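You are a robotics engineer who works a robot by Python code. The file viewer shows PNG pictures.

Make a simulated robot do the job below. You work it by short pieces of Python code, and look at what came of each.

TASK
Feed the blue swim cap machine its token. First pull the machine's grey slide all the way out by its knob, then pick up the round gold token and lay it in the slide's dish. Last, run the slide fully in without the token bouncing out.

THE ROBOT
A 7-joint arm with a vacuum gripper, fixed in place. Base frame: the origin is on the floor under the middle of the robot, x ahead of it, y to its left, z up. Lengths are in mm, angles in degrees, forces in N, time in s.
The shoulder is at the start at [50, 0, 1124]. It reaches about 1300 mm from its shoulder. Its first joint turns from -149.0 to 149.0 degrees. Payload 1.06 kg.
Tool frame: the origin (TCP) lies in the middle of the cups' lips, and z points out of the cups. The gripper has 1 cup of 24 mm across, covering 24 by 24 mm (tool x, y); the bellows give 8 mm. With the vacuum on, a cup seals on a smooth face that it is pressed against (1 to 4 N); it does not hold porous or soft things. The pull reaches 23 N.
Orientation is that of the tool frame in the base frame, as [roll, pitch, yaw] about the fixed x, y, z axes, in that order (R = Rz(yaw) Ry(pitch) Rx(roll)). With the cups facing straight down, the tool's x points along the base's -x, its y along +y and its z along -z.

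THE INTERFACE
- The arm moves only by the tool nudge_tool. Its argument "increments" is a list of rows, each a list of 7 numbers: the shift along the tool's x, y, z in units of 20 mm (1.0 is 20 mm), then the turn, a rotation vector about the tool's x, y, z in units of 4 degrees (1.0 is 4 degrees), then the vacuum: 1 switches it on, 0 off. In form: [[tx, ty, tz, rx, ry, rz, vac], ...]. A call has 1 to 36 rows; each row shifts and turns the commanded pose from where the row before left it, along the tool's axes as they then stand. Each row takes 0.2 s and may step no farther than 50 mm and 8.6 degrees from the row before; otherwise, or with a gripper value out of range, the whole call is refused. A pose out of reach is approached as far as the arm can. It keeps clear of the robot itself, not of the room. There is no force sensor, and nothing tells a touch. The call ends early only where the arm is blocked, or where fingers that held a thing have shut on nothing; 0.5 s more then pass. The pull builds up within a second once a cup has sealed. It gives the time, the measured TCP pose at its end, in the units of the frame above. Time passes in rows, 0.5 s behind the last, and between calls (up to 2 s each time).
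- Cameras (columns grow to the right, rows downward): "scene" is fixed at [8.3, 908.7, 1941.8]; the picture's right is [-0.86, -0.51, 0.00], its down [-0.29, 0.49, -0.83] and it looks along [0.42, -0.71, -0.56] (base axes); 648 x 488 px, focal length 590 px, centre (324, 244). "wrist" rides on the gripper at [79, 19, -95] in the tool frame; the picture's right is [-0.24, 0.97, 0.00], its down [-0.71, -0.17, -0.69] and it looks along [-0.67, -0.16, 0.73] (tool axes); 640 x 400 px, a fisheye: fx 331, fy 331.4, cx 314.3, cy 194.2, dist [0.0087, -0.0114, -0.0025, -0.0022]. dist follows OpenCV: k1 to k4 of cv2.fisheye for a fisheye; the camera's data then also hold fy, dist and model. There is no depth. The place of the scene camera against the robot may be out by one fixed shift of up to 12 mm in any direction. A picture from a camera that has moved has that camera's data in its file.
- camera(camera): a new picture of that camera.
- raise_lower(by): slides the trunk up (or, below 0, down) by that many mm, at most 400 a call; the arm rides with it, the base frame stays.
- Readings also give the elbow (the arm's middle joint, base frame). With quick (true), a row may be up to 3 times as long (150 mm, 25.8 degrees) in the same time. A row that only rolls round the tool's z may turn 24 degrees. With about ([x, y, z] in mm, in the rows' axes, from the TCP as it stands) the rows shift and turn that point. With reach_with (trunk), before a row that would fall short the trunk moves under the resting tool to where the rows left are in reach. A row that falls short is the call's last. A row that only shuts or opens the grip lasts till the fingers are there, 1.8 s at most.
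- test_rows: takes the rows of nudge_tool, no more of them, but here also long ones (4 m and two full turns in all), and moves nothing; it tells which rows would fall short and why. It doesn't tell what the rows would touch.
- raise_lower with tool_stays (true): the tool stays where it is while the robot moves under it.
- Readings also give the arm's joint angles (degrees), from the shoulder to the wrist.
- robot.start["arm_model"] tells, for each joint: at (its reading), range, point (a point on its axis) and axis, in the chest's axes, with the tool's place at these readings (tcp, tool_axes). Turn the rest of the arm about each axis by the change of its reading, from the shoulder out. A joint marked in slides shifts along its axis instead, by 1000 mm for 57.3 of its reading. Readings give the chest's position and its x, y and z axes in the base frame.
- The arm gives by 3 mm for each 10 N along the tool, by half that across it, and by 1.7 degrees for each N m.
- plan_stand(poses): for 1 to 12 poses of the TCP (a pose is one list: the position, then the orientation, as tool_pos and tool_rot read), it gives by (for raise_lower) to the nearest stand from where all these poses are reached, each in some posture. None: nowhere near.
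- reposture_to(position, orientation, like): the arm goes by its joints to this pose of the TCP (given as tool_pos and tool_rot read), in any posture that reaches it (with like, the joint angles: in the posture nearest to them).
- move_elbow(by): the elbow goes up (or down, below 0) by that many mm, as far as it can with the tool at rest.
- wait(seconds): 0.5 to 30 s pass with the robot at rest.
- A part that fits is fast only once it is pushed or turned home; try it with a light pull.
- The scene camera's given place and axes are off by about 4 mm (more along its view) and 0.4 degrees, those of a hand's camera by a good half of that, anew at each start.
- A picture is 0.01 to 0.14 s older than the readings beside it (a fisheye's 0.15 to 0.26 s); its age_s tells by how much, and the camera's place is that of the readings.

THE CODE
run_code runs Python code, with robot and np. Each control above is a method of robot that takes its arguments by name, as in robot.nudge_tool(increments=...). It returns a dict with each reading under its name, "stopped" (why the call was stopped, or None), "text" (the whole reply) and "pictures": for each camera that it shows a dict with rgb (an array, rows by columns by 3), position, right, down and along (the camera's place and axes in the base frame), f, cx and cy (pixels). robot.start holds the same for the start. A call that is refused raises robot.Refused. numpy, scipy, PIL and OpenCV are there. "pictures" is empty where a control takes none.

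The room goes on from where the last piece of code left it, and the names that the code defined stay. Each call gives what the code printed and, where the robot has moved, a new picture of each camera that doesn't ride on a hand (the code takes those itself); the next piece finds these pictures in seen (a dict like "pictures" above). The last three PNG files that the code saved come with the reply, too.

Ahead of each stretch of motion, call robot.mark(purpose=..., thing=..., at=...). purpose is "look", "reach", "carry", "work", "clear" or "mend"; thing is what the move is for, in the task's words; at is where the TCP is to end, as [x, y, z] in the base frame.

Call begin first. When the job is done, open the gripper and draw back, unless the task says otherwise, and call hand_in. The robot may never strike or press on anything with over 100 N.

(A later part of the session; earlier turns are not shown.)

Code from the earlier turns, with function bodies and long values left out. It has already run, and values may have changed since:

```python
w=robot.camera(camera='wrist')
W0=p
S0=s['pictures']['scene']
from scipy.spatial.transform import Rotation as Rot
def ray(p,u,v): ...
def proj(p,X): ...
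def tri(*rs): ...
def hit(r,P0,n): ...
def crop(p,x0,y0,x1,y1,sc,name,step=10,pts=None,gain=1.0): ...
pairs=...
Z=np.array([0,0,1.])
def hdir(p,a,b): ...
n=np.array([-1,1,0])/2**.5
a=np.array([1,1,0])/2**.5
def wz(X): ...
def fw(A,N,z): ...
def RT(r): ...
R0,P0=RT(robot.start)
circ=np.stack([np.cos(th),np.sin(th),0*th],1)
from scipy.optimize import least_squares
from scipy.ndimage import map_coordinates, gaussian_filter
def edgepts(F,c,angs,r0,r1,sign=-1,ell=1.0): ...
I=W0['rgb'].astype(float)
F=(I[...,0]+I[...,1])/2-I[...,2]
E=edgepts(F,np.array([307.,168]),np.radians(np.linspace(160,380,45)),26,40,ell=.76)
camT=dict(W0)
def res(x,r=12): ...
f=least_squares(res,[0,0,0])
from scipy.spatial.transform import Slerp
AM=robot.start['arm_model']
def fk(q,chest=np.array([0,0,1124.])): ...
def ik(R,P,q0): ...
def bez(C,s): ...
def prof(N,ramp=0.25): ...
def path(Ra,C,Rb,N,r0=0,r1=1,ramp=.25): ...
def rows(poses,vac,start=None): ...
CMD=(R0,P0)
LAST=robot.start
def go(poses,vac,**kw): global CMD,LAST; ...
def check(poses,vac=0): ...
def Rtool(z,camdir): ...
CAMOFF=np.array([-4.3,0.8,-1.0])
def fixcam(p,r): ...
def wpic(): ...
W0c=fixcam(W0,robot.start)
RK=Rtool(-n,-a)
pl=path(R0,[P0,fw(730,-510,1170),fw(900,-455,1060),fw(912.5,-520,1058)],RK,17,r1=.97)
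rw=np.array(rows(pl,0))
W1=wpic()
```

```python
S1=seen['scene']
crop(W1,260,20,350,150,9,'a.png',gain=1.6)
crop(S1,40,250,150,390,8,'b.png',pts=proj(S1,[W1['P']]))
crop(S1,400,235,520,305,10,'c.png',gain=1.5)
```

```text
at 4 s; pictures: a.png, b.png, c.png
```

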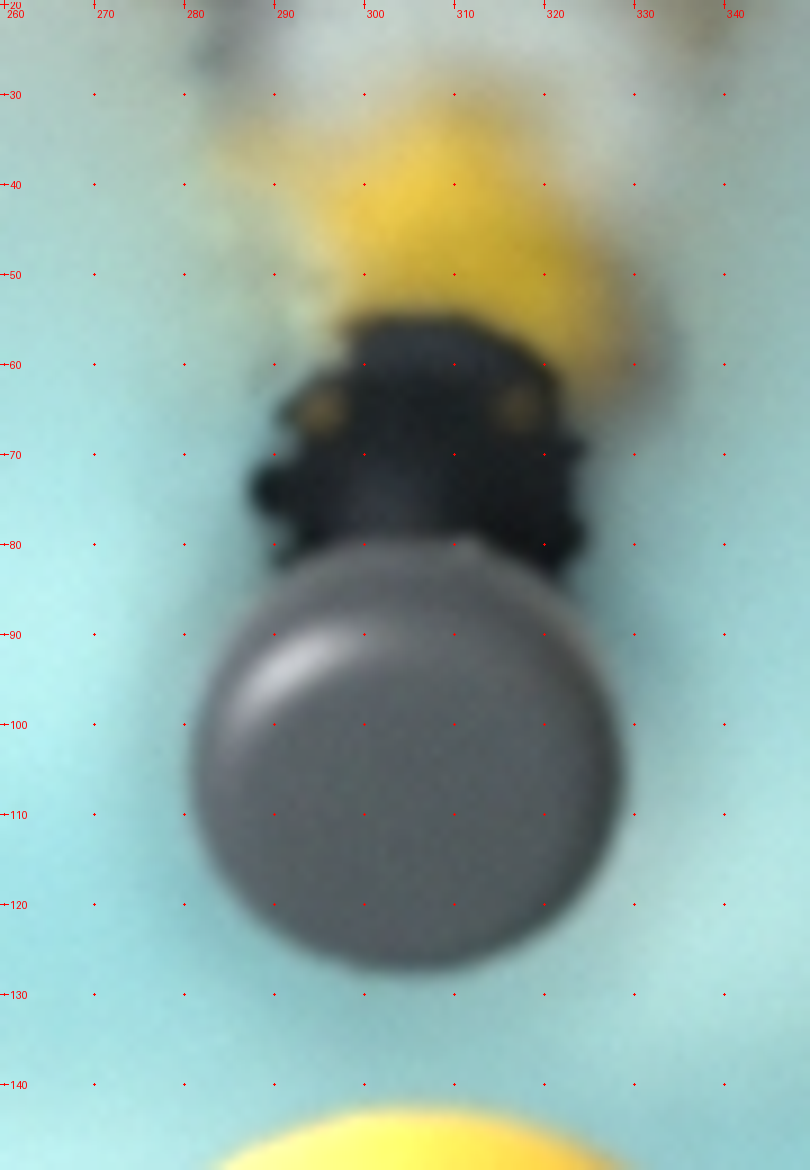

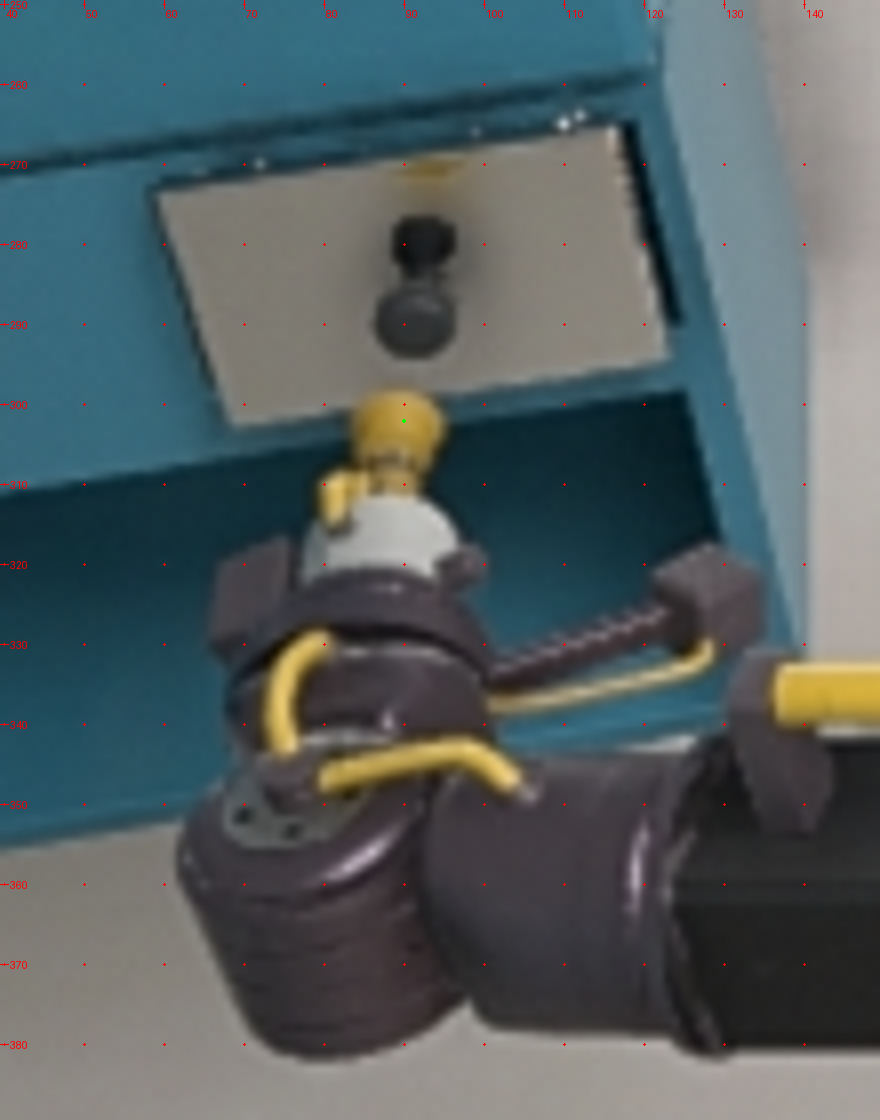

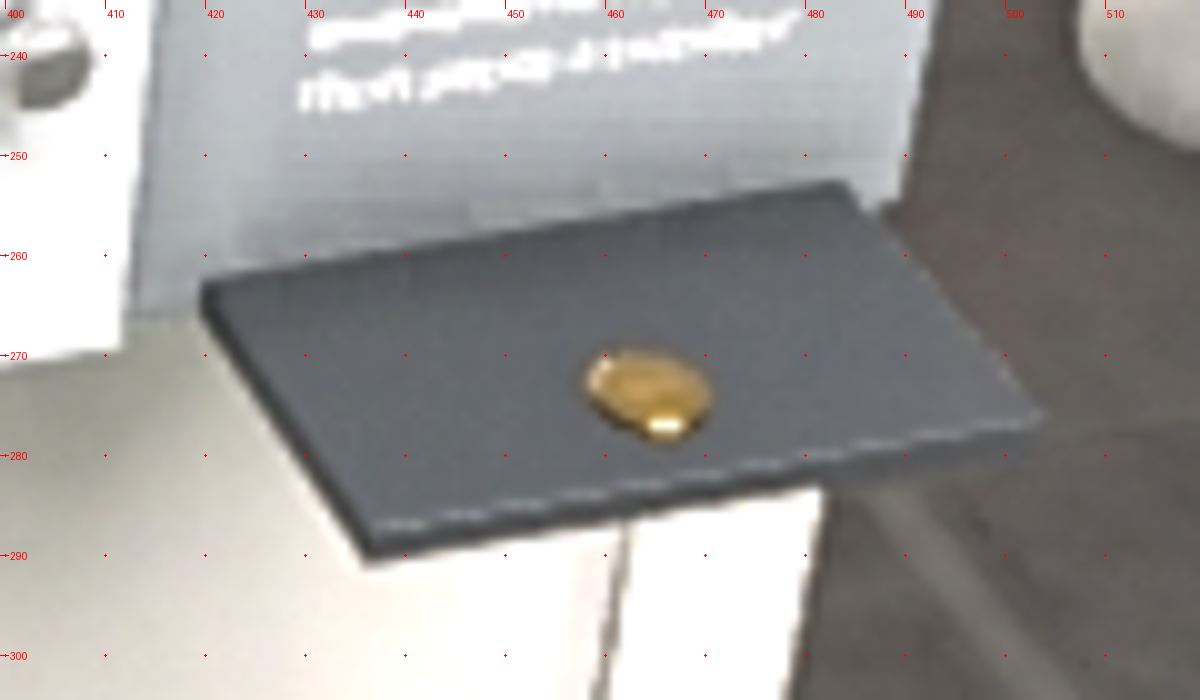

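```python
G1=W1['rgb'].astype(float).mean(2); G0=W0['rgb'].astype(float).mean(2); GS=S0['rgb'].astype(float).mean(2)
E1=edgepts(G1,np.array([304.8,104]),np.radians(np.linspace(-35,215,40)),19,29,sign=1)
E1b=edgepts(G1,np.array([304.8,104]),np.radians(np.linspace(250,290,5)),21,29,sign=-1)
E1=np.vstack([E1,E1b])
E0=edgepts(G0,np.array([520.5,124]),np.radians(np.linspace(-160,75,36)),4.5,15,sign=1)
ES=edgepts(GS,np.array([91.3,289.3]),np.radians(np.linspace(-30,210,16)),3.5,7,sign=1)
th2=np.linspace(0,2*np.pi,360,endpoint=False)
ring=np.cos(th2)[:,None]*a+np.sin(th2)[:,None]*Z
def kres(p,Es,c,Rr,r,h):
    pts=np.vstack([c-n*(r+hh)+(Rr-r)*ring for hh in np.linspace(0,h,6)])
    out=[]
    for e in Es:
        o,d=ray(p,*e); out.append(np.linalg.norm(np.cross(pts-o,d),axis=1).min()-r)
    return np.array(out)
for off in ([-6.57,.2,1.92],[-4.72,.71,-.43],[-2.88,1.22,-2.78]):
    A=dict(W0c);B=dict(W1)
    for q in (A,B): q['position']=q['raw']['position']+q['R']@np.array(off)
    f=least_squares(lambda x:np.r_[.5*kres(A,E0,fw(*x[:3]),*x[3:]),kres(B,E1,fw(*x[:3]),*x[3:])],[912.7,-563,1058,11.7,4,2])
    print(off,f.x,np.std(f.fun))
    for k,u,v in (('botcorner',(398.5,37),(613,18)),('plateTL',(552.5,192),(238.5,176)),('btn',(576,264),(81.5,95.5))):
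        X,e=tri(ray(A,*u),ray(B,*v)); print('  ',k,wz(X),e, wz(tri(ray(S0,*pairs[k][0]),ray(B,*v))[0]))
    print('  plate',wz(hit(ray(B,238.5,176),-589*n,n)),wz(hit(ray(B,372.5,177),-589*n,n)))
crop(W1,260,60,350,150,9,'a.png',gain=1.6,pts=E1)
crop(W0,490,100,550,150,14,'b.png',pts=E0)
crop(S1,75,275,105,315,24,'c.png',step=5,pts=ES)
```

```text
[-6.57, 0.2, 1.92] [ 910.08 -563.34 1058.75   11.73    0.25    9.82] 0.1486577258133333
   botcorner [ 833.19 -602.92  853.94] [2.4, 2.4] [ 836.58 -613.75  841.26]
   plateTL [ 973.8  -589.75 1101.42] [1.1, 1.1] [ 977.15 -590.6  1102.18]
   btn [ 912.43 -596.25 1206.21] [0.4, 0.4] [ 912.93 -596.99 1206.43]
  plate [ 974.3  -589.   1102.13] [ 973.06 -589.   1015.41]
[-4.72, 0.71, -0.43] [ 910.   -561.96 1059.29   11.26    2.14    6.37] 0.2185924942312472
   botcorner [ 832.09 -601.04  854.18] [1.4, 1.4] [ 834.85 -602.81  850.98]
   plateTL [ 973.76 -588.69 1102.41] [0.4, 0.4] [ 976.9  -590.06 1102.65]
   btn [ 911.48 -595.08 1208.06] [1.0, 1.0] [ 912.07 -595.67 1207.4 ]
  plate [ 974.37 -589.   1102.78] [ 973.12 -589.   1014.8 ]
[-2.88, 1.22, -2.78] [ 910.31 -560.16 1059.42   11.48    6.19    5.63] 0.310043777542254
   botcorner [ 830.99 -599.16  854.41] [0.4, 0.4] [ 833.12 -591.89  860.69]
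   plateTL [ 973.73 -587.64 1103.39] [0.4, 0.4] [ 976.65 -589.51 1103.11]
   btn [ 910.54 -593.92 1209.91] [1.7, 1.7] [ 911.23 -594.35 1208.36]
  plate [ 974.46 -589.   1103.43] [ 973.18 -589.   1014.18]
at 4 s; pictures: a.png, b.png, c.png
```

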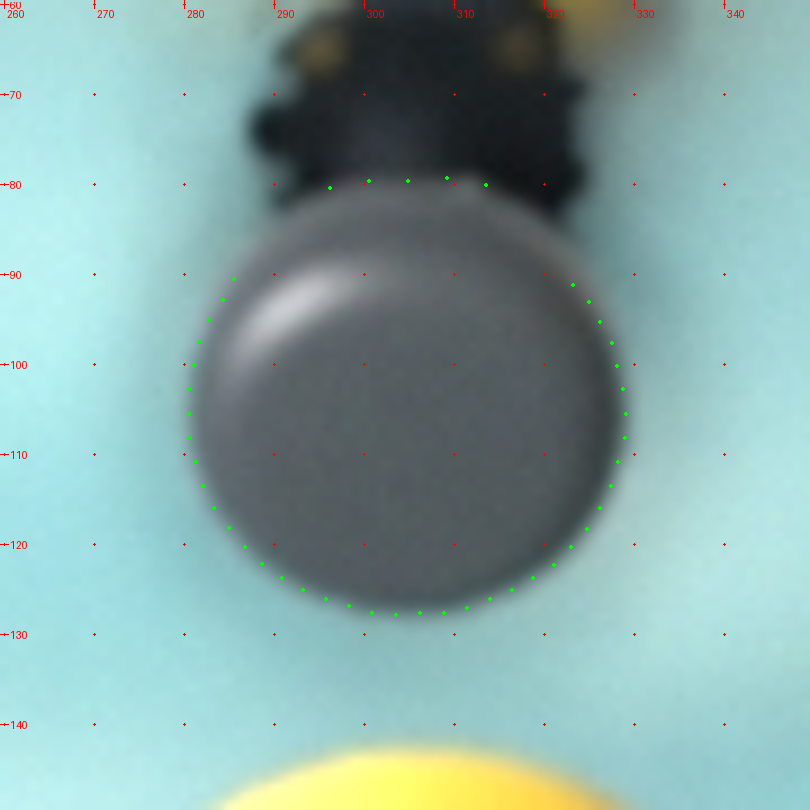

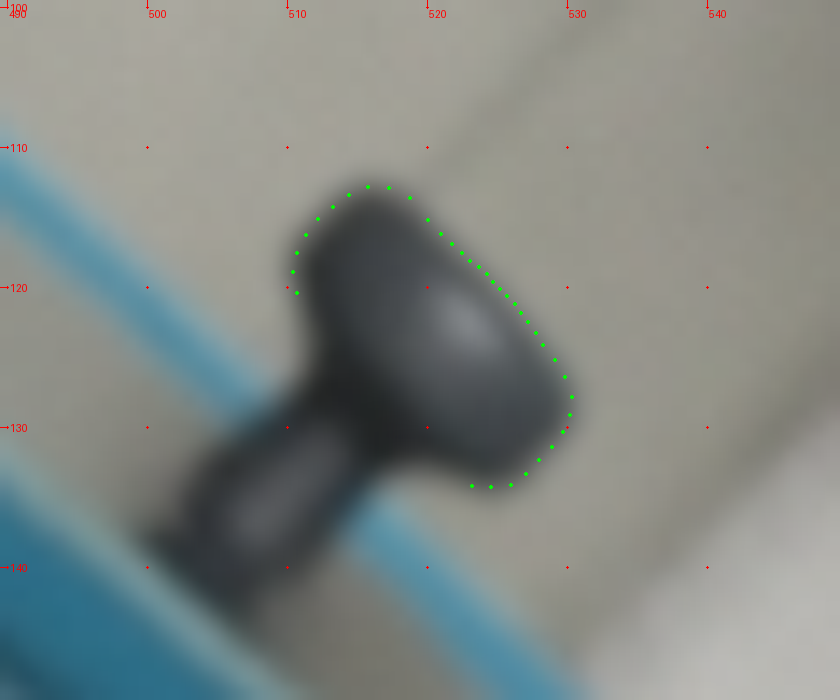

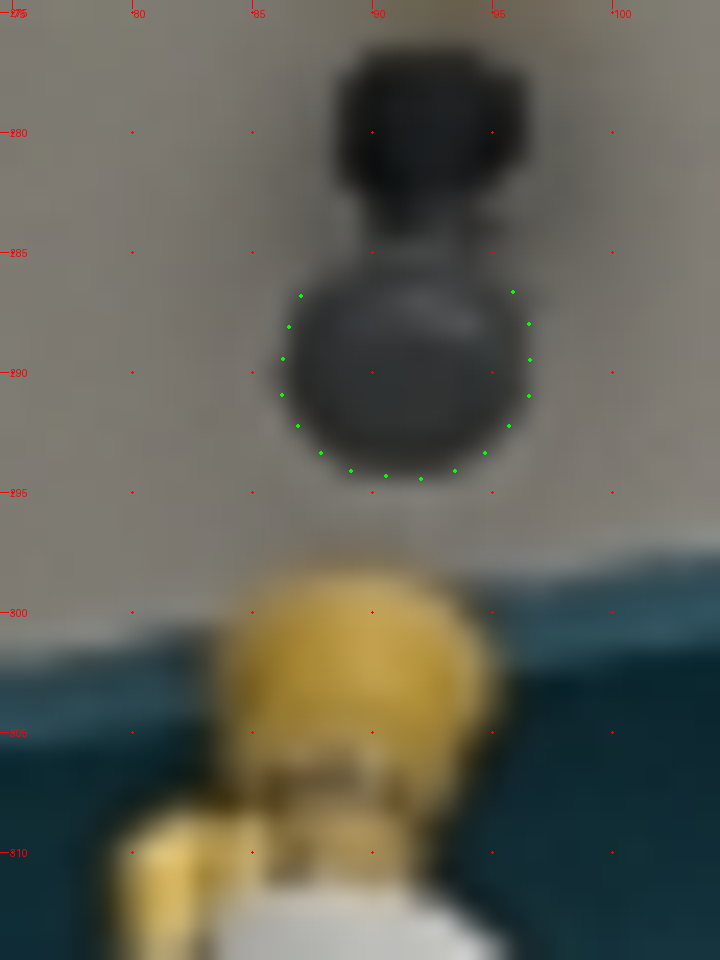

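```python
CT=np.array([75.3,20.8,-96.0])
def fixcam(p,r):
    R,P=RT(r); q=dict(p); q['position']=P+R@CT; q['R']=R;q['P']=P;q['raw']=p; q['cmd']=CMD
    for k in ('right','down','along'): q[k]=R@camT[k]
    return q
W1=fixcam(W1['raw'],LAST)
pl=path(RK,[CMD[1],fw(909.4,-540,1060),fw(909.4,-554,1060)],RK,4)
robot.mark(purpose='reach',thing="the grey slide's knob",at=pl[-1][1].tolist())
r=go(pl,0)
W2=wpic(); S2=robot.camera(camera='scene')['pictures']['scene']
print(W2['R'].T@(W2['raw']['position']-W2['P']),[W2['R'].T@W2['raw'][k]-camT[k] for k in ('right','down')])
crop(W2,250,70,360,210,8,'a.png',gain=1.4)
crop(S2,70,270,110,315,22,'b.png',step=5)
crop(W2,0,0,640,400,2,'c.png',40)
```

```text
t: 5.0
tool_pos: [1035.4, 251.6, 1061.2]
tool_rot: [-90.1, -14.9, -135.1]
joint angles: [-24.6, 86.1, 14.2, 11.9, -91.3, -69.7, -10.9]
elbow: [807.8, 345.3, 1066.0]
joints allow a turn about the tool's z of: [180.0, -160.0]
trunk travel left (down, up): [-619.0, 91.0]
chest position: [-0.4, -0.1, 1124.6]
chest axes: [[1.0, 0.0, -0.0001], [0.0, 1.0, -0.0001], [0.0001, 0.0001, 1.0]]
stopped None wall [ 910.05 -554.23 1061.2 ] err [ 0.65 -0.23  1.2 ] [ 0.14 -0.   -0.13]
[ 78.69  20.79 -95.99] [array([0., 0., 0.]), array([ 0.,  0., -0.])]
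at 5 s; pictures: scene, a.png, b.png, c.png
```

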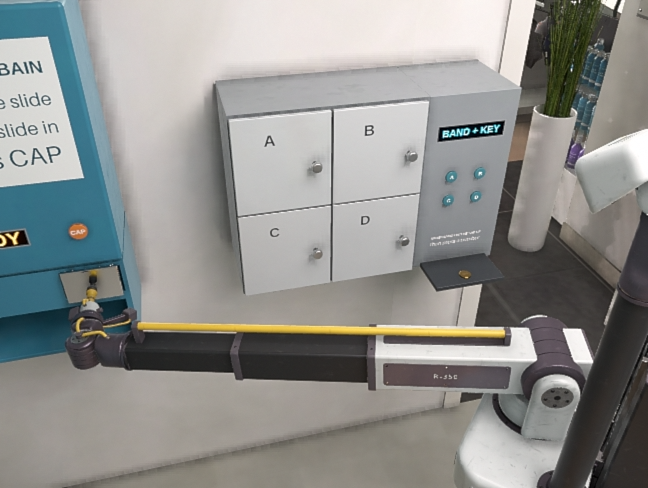

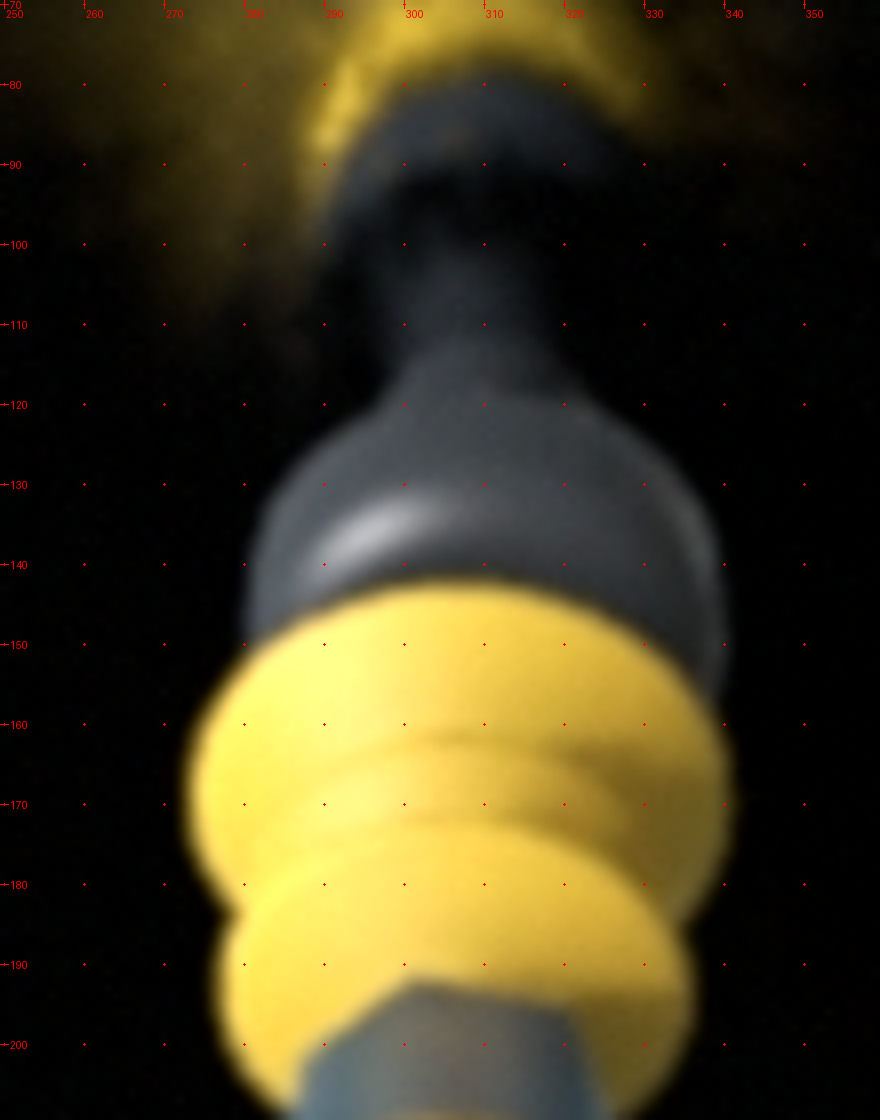

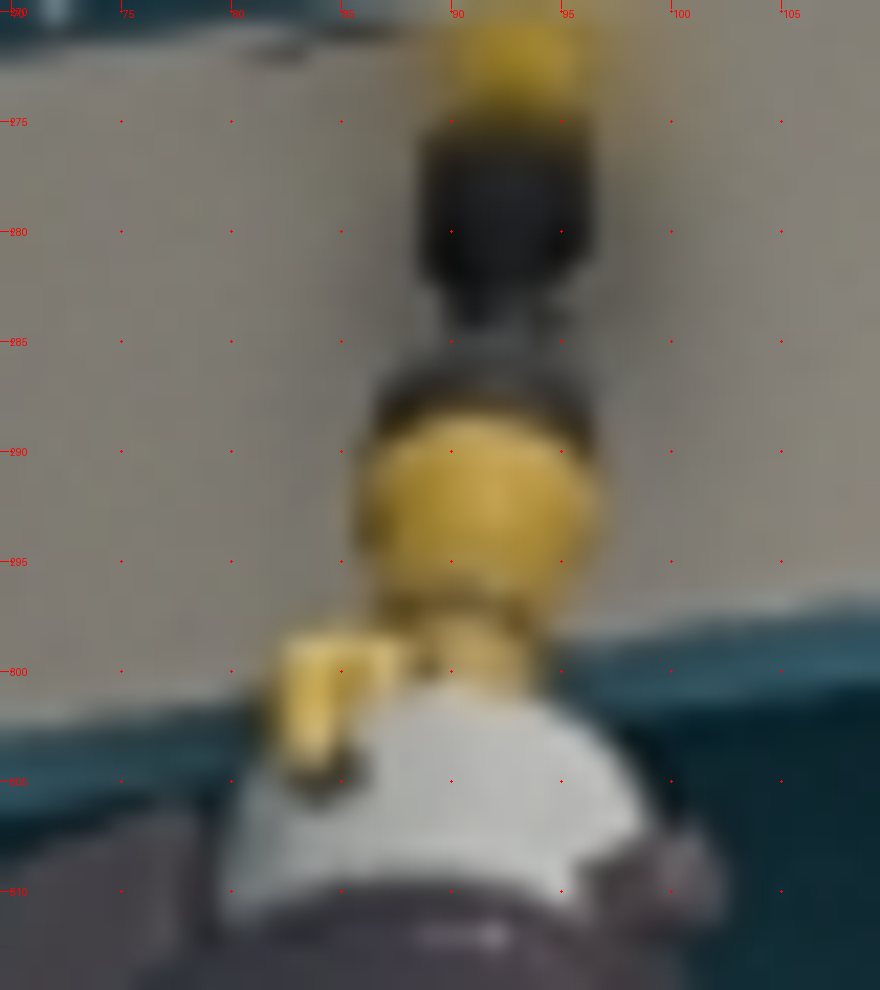

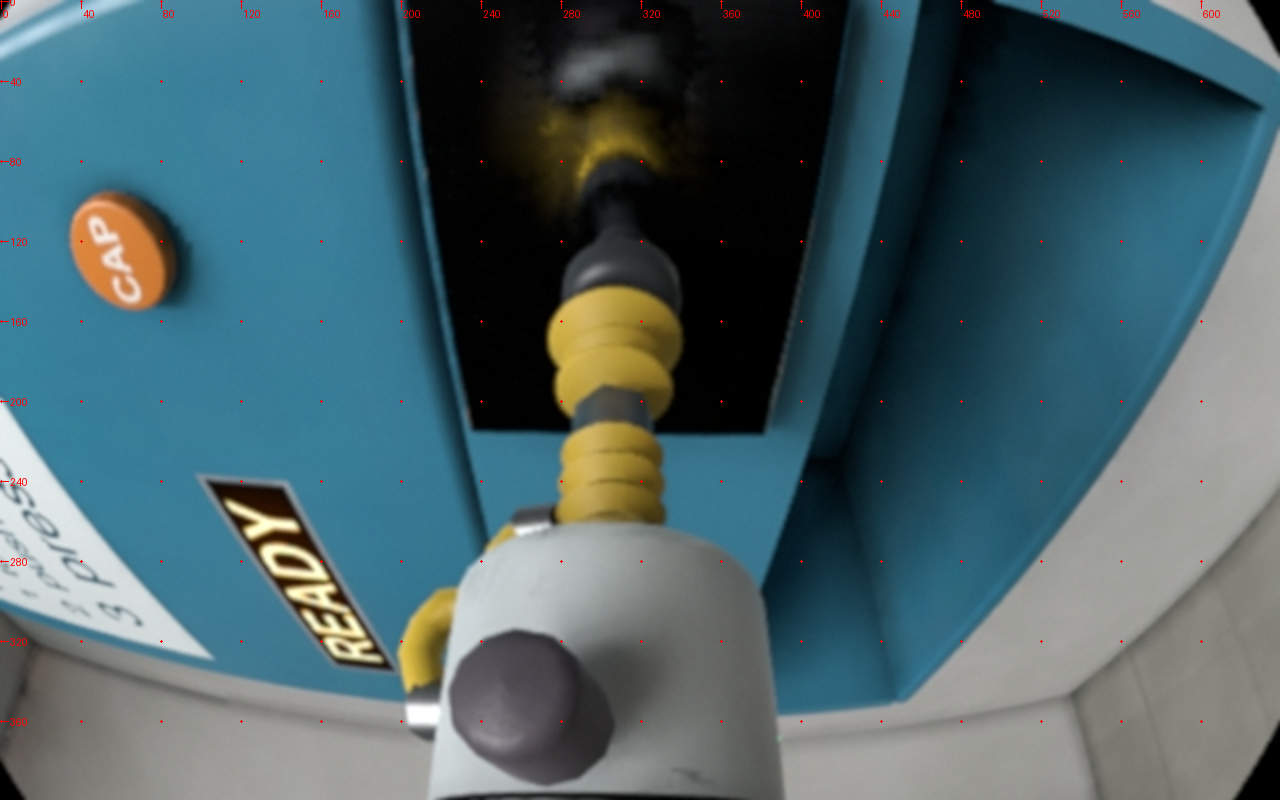

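```python
pl=[(RK,fw(910,y,1059.1)) for y in (-558,-561.5,-564,-566,-566,-566)]
robot.mark(purpose='reach',thing="the grey slide's knob",at=pl[-1][1].tolist())
r=go(pl,1)
W3=wpic(); S3=robot.camera(camera='scene')['pictures']['scene']
crop(W3,250,70,360,230,6,'a.png',gain=1.4)
crop(S3,70,270,110,315,22,'b.png',step=5)
crop(W3,0,0,640,400,2,'c.png',40)
```

```text
t: 6.3
tool_pos: [1041.2, 247.5, 1058.3]
tool_rot: [-90.0, -15.0, -135.3]
joint angles: [-24.0, 86.0, 14.3, 12.0, -91.5, -69.4, -10.7]
elbow: [814.7, 344.3, 1066.4]
joints allow a turn about the tool's z of: [180.0, -160.0]
trunk travel left (down, up): [-619.0, 91.0]
chest position: [-0.4, 1.0, 1123.3]
chest axes: [[1.0, 0.0009, 0.0], [-0.0009, 1.0, -0.0006], [0.0, 0.0006, 1.0]]
stopped None wall [ 911.25 -561.23 1058.3 ] err [ 1.25  4.77 -0.8 ] [-0.  -0.  -0.3]
at 6 s; pictures: scene, a.png, b.png, c.png
```

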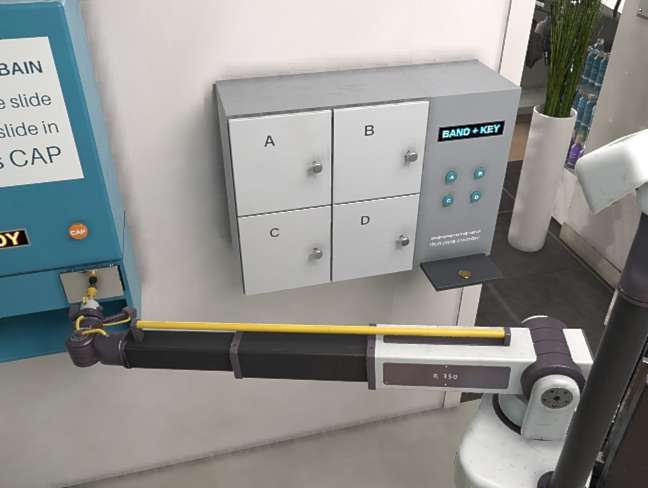

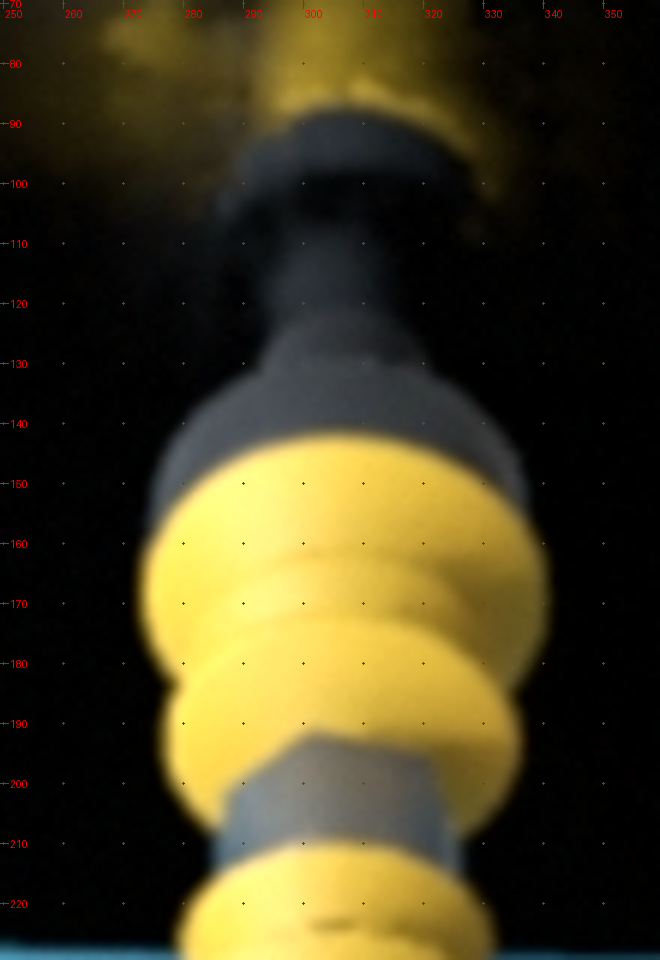

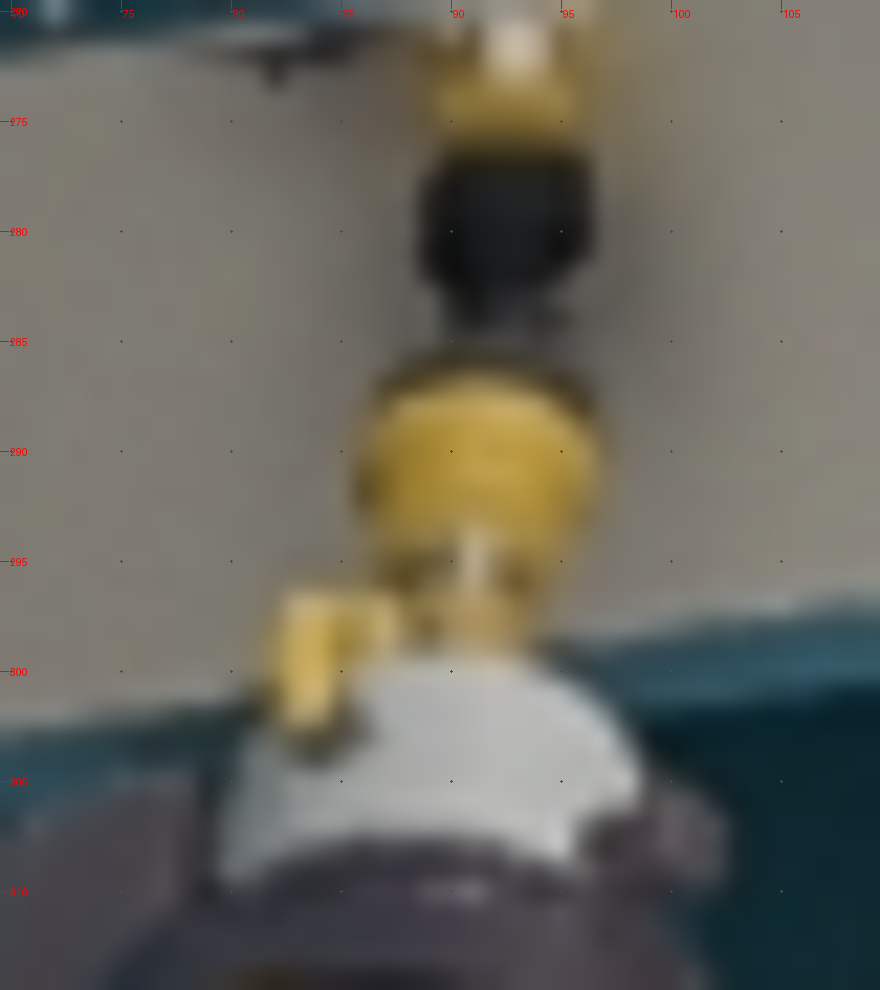

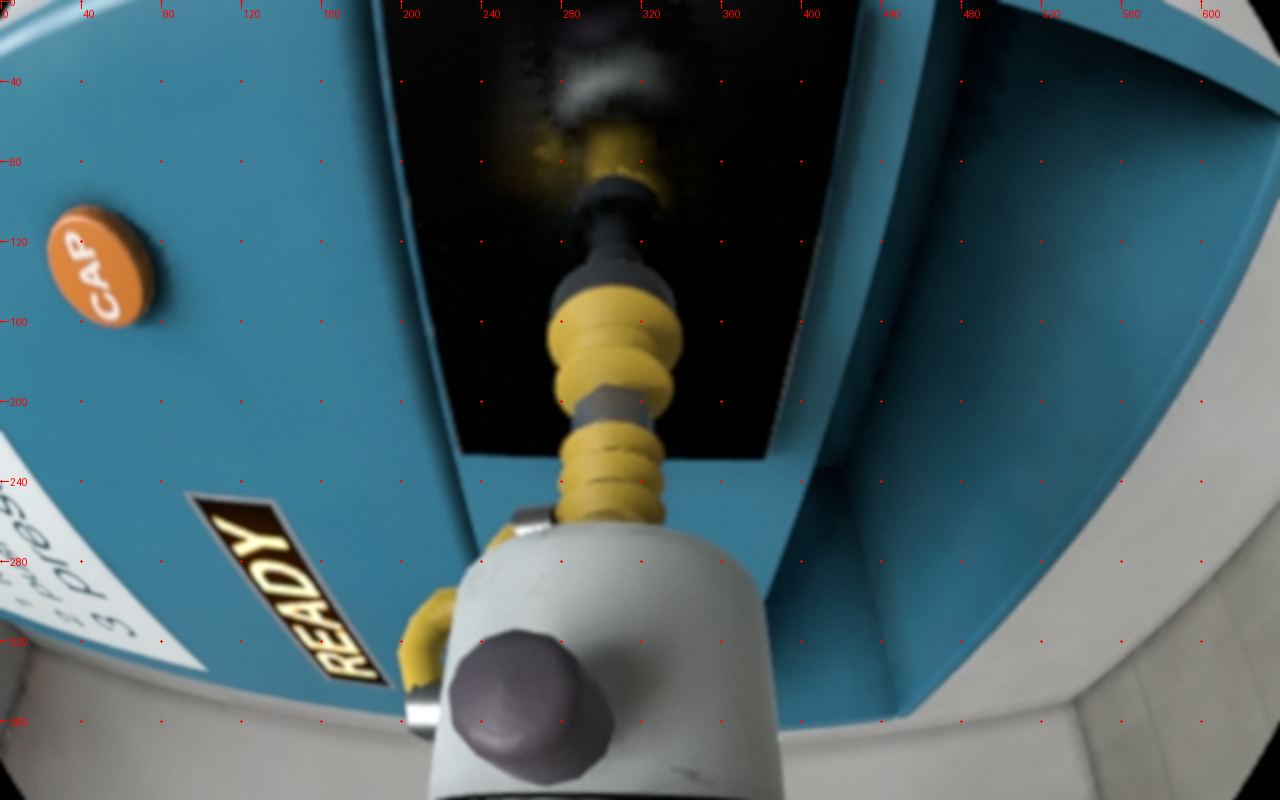

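```python
pl=[(RK,fw(910,y,1059.1)) for y in (-563,-559,-553,-546,-540,-536)]
robot.mark(purpose='work',thing="the grey slide",at=pl[-1][1].tolist())
r=go(pl,1)
W4=wpic(); S4=robot.camera(camera='scene')['pictures']['scene']
crop(S4,40,250,150,340,10,'b.png',step=5)
crop(W4,0,0,640,400,2,'c.png',40)
```

```text
t: 8.0
tool_pos: [1022.9, 265.5, 1060.0]
tool_rot: [-90.0, -15.1, -135.3]
joint angles: [-25.6, 86.0, 14.0, 11.8, -91.4, -70.9, -10.8]
elbow: [797.9, 357.0, 1064.3]
joints allow a turn about the tool's z of: [180.0, -160.0]
trunk travel left (down, up): [-619.0, 91.0]
chest position: [-0.2, 0.6, 1123.4]
chest axes: [[1.0, 0.0, -0.0001], [0.0, 1.0, -0.0003], [0.0001, 0.0003, 1.0]]
stopped None wall [ 911.04 -535.56 1060.  ] err [1.04 0.44 0.9 ] [-0.07  0.07 -0.3 ]
at 8 s; pictures: scene, b.png, c.png
```

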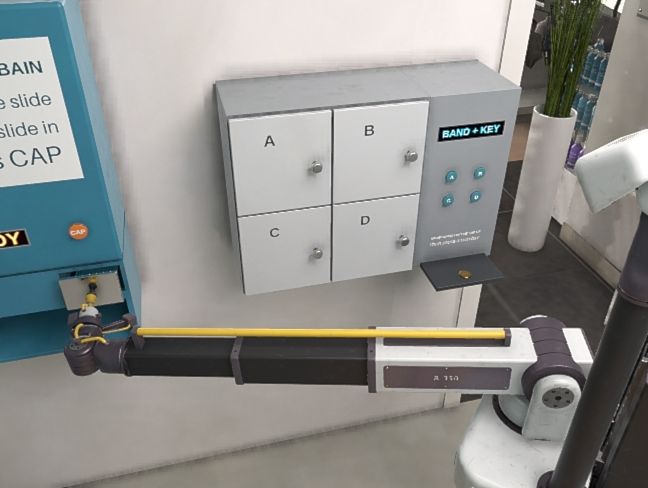

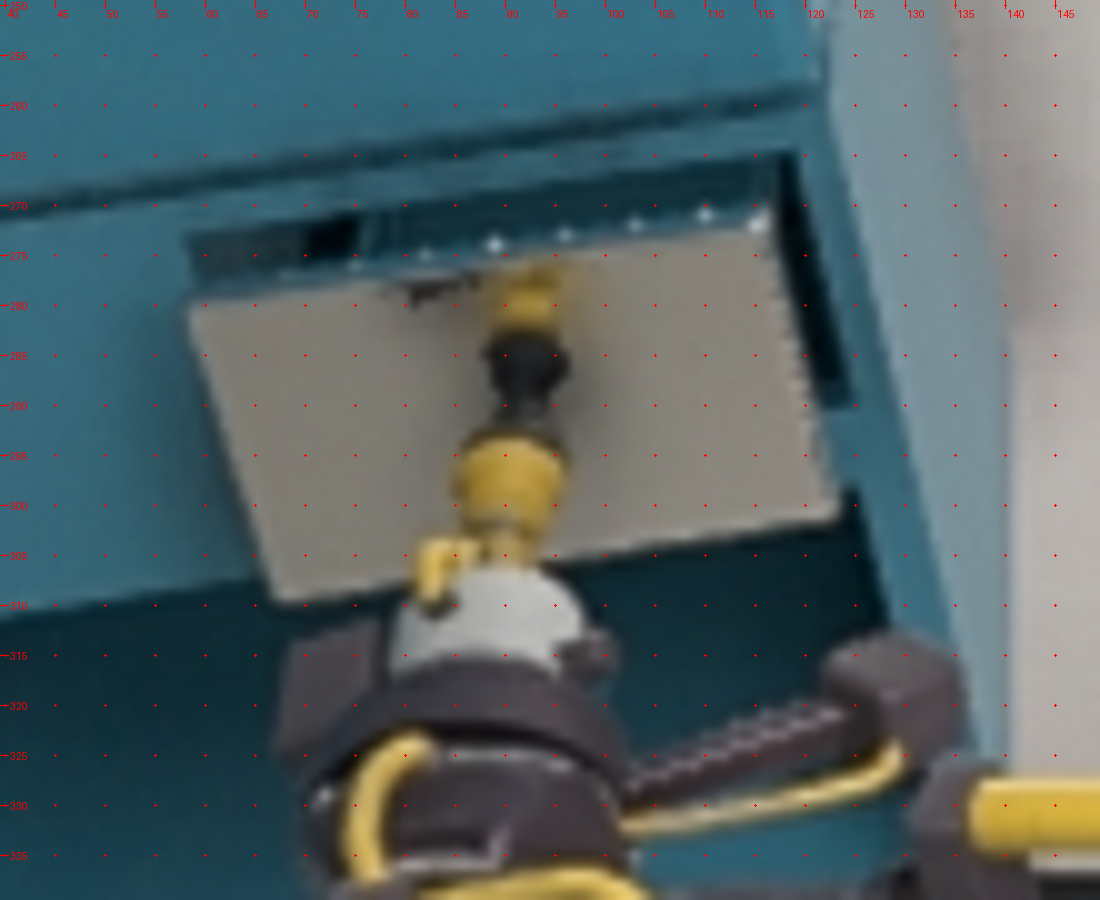

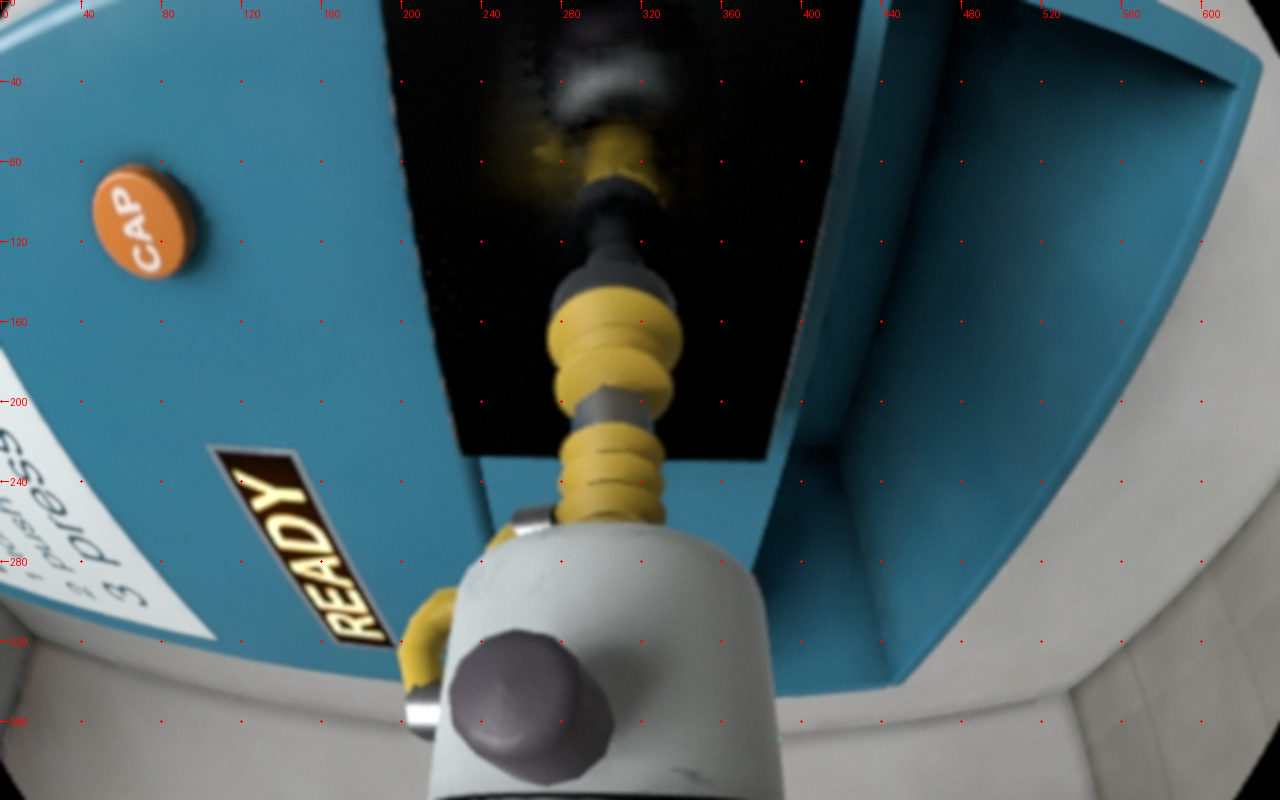

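```python
pl=path(RK,[CMD[1],fw(910,-481,1059.1)],RK,7)
robot.mark(purpose='work',thing="the grey slide",at=pl[-1][1].tolist())
r=go(pl,1)
W5=wpic(); S5=robot.camera(camera='scene')['pictures']['scene']
crop(S5,40,250,150,340,10,'b.png',step=5,gain=1.5)
crop(W5,0,0,640,400,2,'c.png',40)
```

```text
t: 10.2
tool_pos: [984.3, 303.6, 1059.9]
tool_rot: [-90.1, -15.0, -135.2]
joint angles: [-28.9, 86.0, 13.5, 11.3, -91.1, -74.1, -10.8]
elbow: [759.7, 392.2, 1068.1]
joints allow a turn about the tool's z of: [180.0, -160.0]
trunk travel left (down, up): [-619.0, 91.0]
chest position: [1.3, 0.4, 1125.3]
chest axes: [[1.0, 0.0001, -0.0005], [-0.0001, 1.0, -0.0004], [0.0005, 0.0004, 1.0]]
stopped None wall [ 910.68 -481.33 1059.9 ] err [ 0.68 -0.33  0.8 ] [ 0.07  0.07 -0.23]
at 10 s; pictures: scene, b.png, c.png
```

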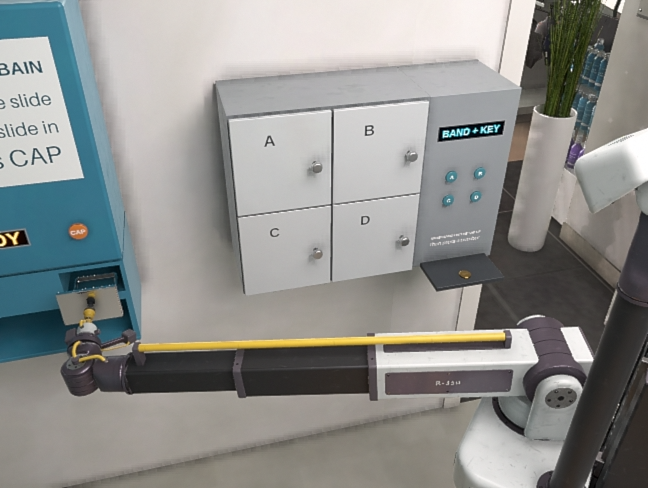

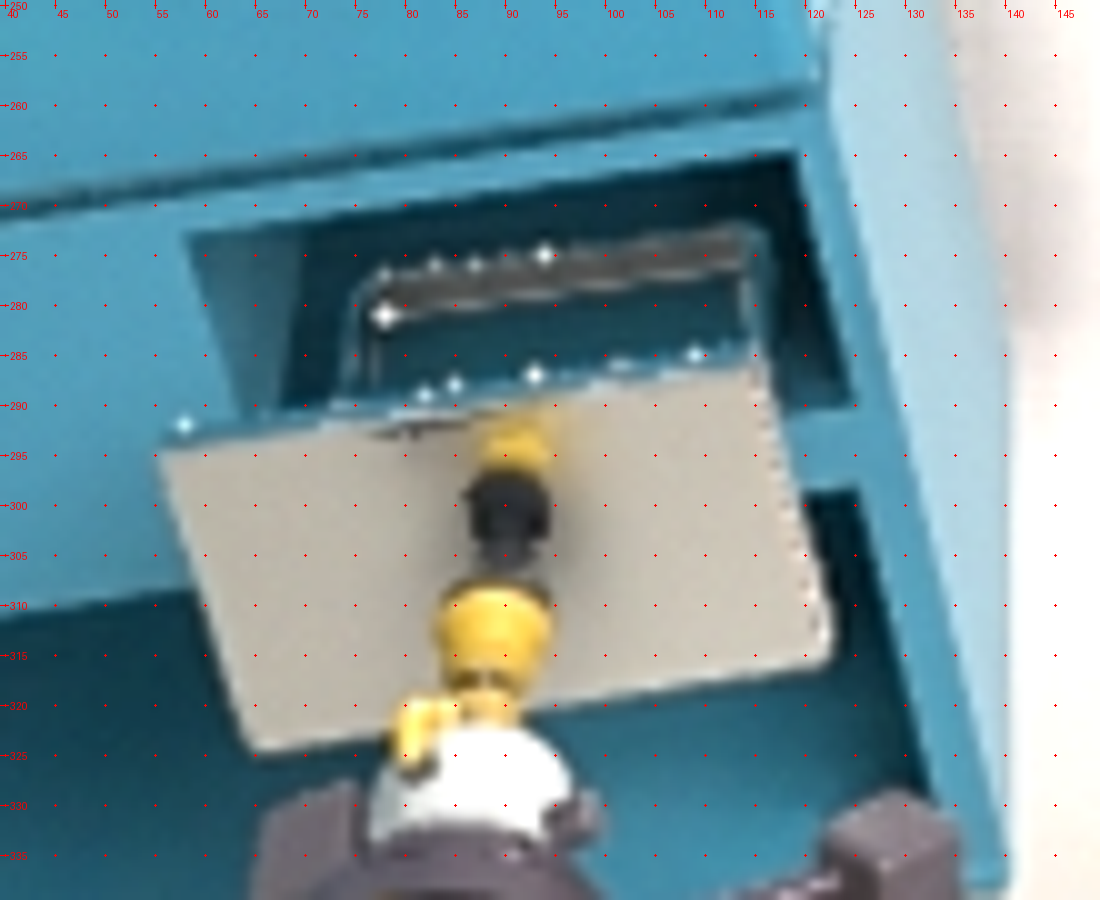

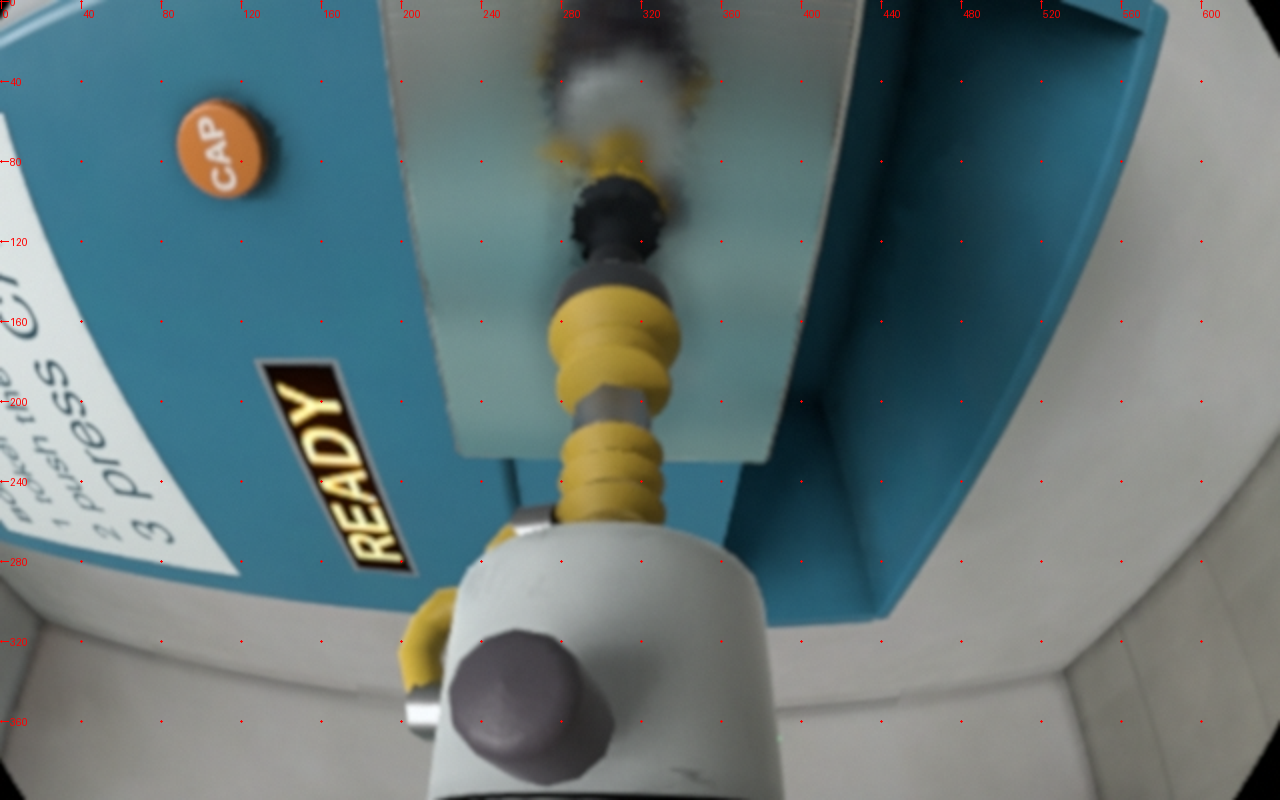

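```python
print('dish back top',wz(hit(ray(S5,95.7,274.5),912.7*a,a)))
robot.mark(purpose='work',thing="the grey slide",at=fw(910,-450,1059.1).tolist())
import io,contextlib
for i in range(8):
    y=wz(CMD[1])[1]
    with contextlib.redirect_stdout(io.StringIO()):
        r=go([(RK,fw(910,y+3,1059.1)),(RK,fw(910,y+6,1059.1))],1)
    m=wz(RT(r)[1]); print(r['t'],y+6,m,r['stopped'])
    if y+6-m[1]>1.8 or r['stopped']: break
    W6=wpic()
    if np.abs(W6['rgb'][120:145,280:335].astype(float)-W5['rgb'][120:145,280:335]).mean()>15: print('knob moved against cup'); break
W6=wpic(); S6=robot.camera(camera='scene')['pictures']['scene']
crop(S6,40,250,150,340,10,'b.png',step=5,gain=1.5)
crop(W6,0,0,640,400,2,'c.png',40)
```

```text
dish back top [ 912.7  -655.16 1038.5 ]
11.1 -474.9999999999999 [ 910.12 -473.55 1059.1 ] None
11.7 -468.9999999999997 [ 911.04 -470.08 1058.6 ] None
12.4 -462.99999999999966 [ 910.26 -463.51 1059.6 ] None
13.2 -456.99999999999966 [ 910.12 -458.13 1060.3 ] None
14.0 -450.9999999999996 [ 910.12 -452.05 1060.3 ] None
14.8 -444.9999999999996 [ 910.26 -450.92 1060.3 ] None
at 15 s; pictures: scene, b.png, c.png
```

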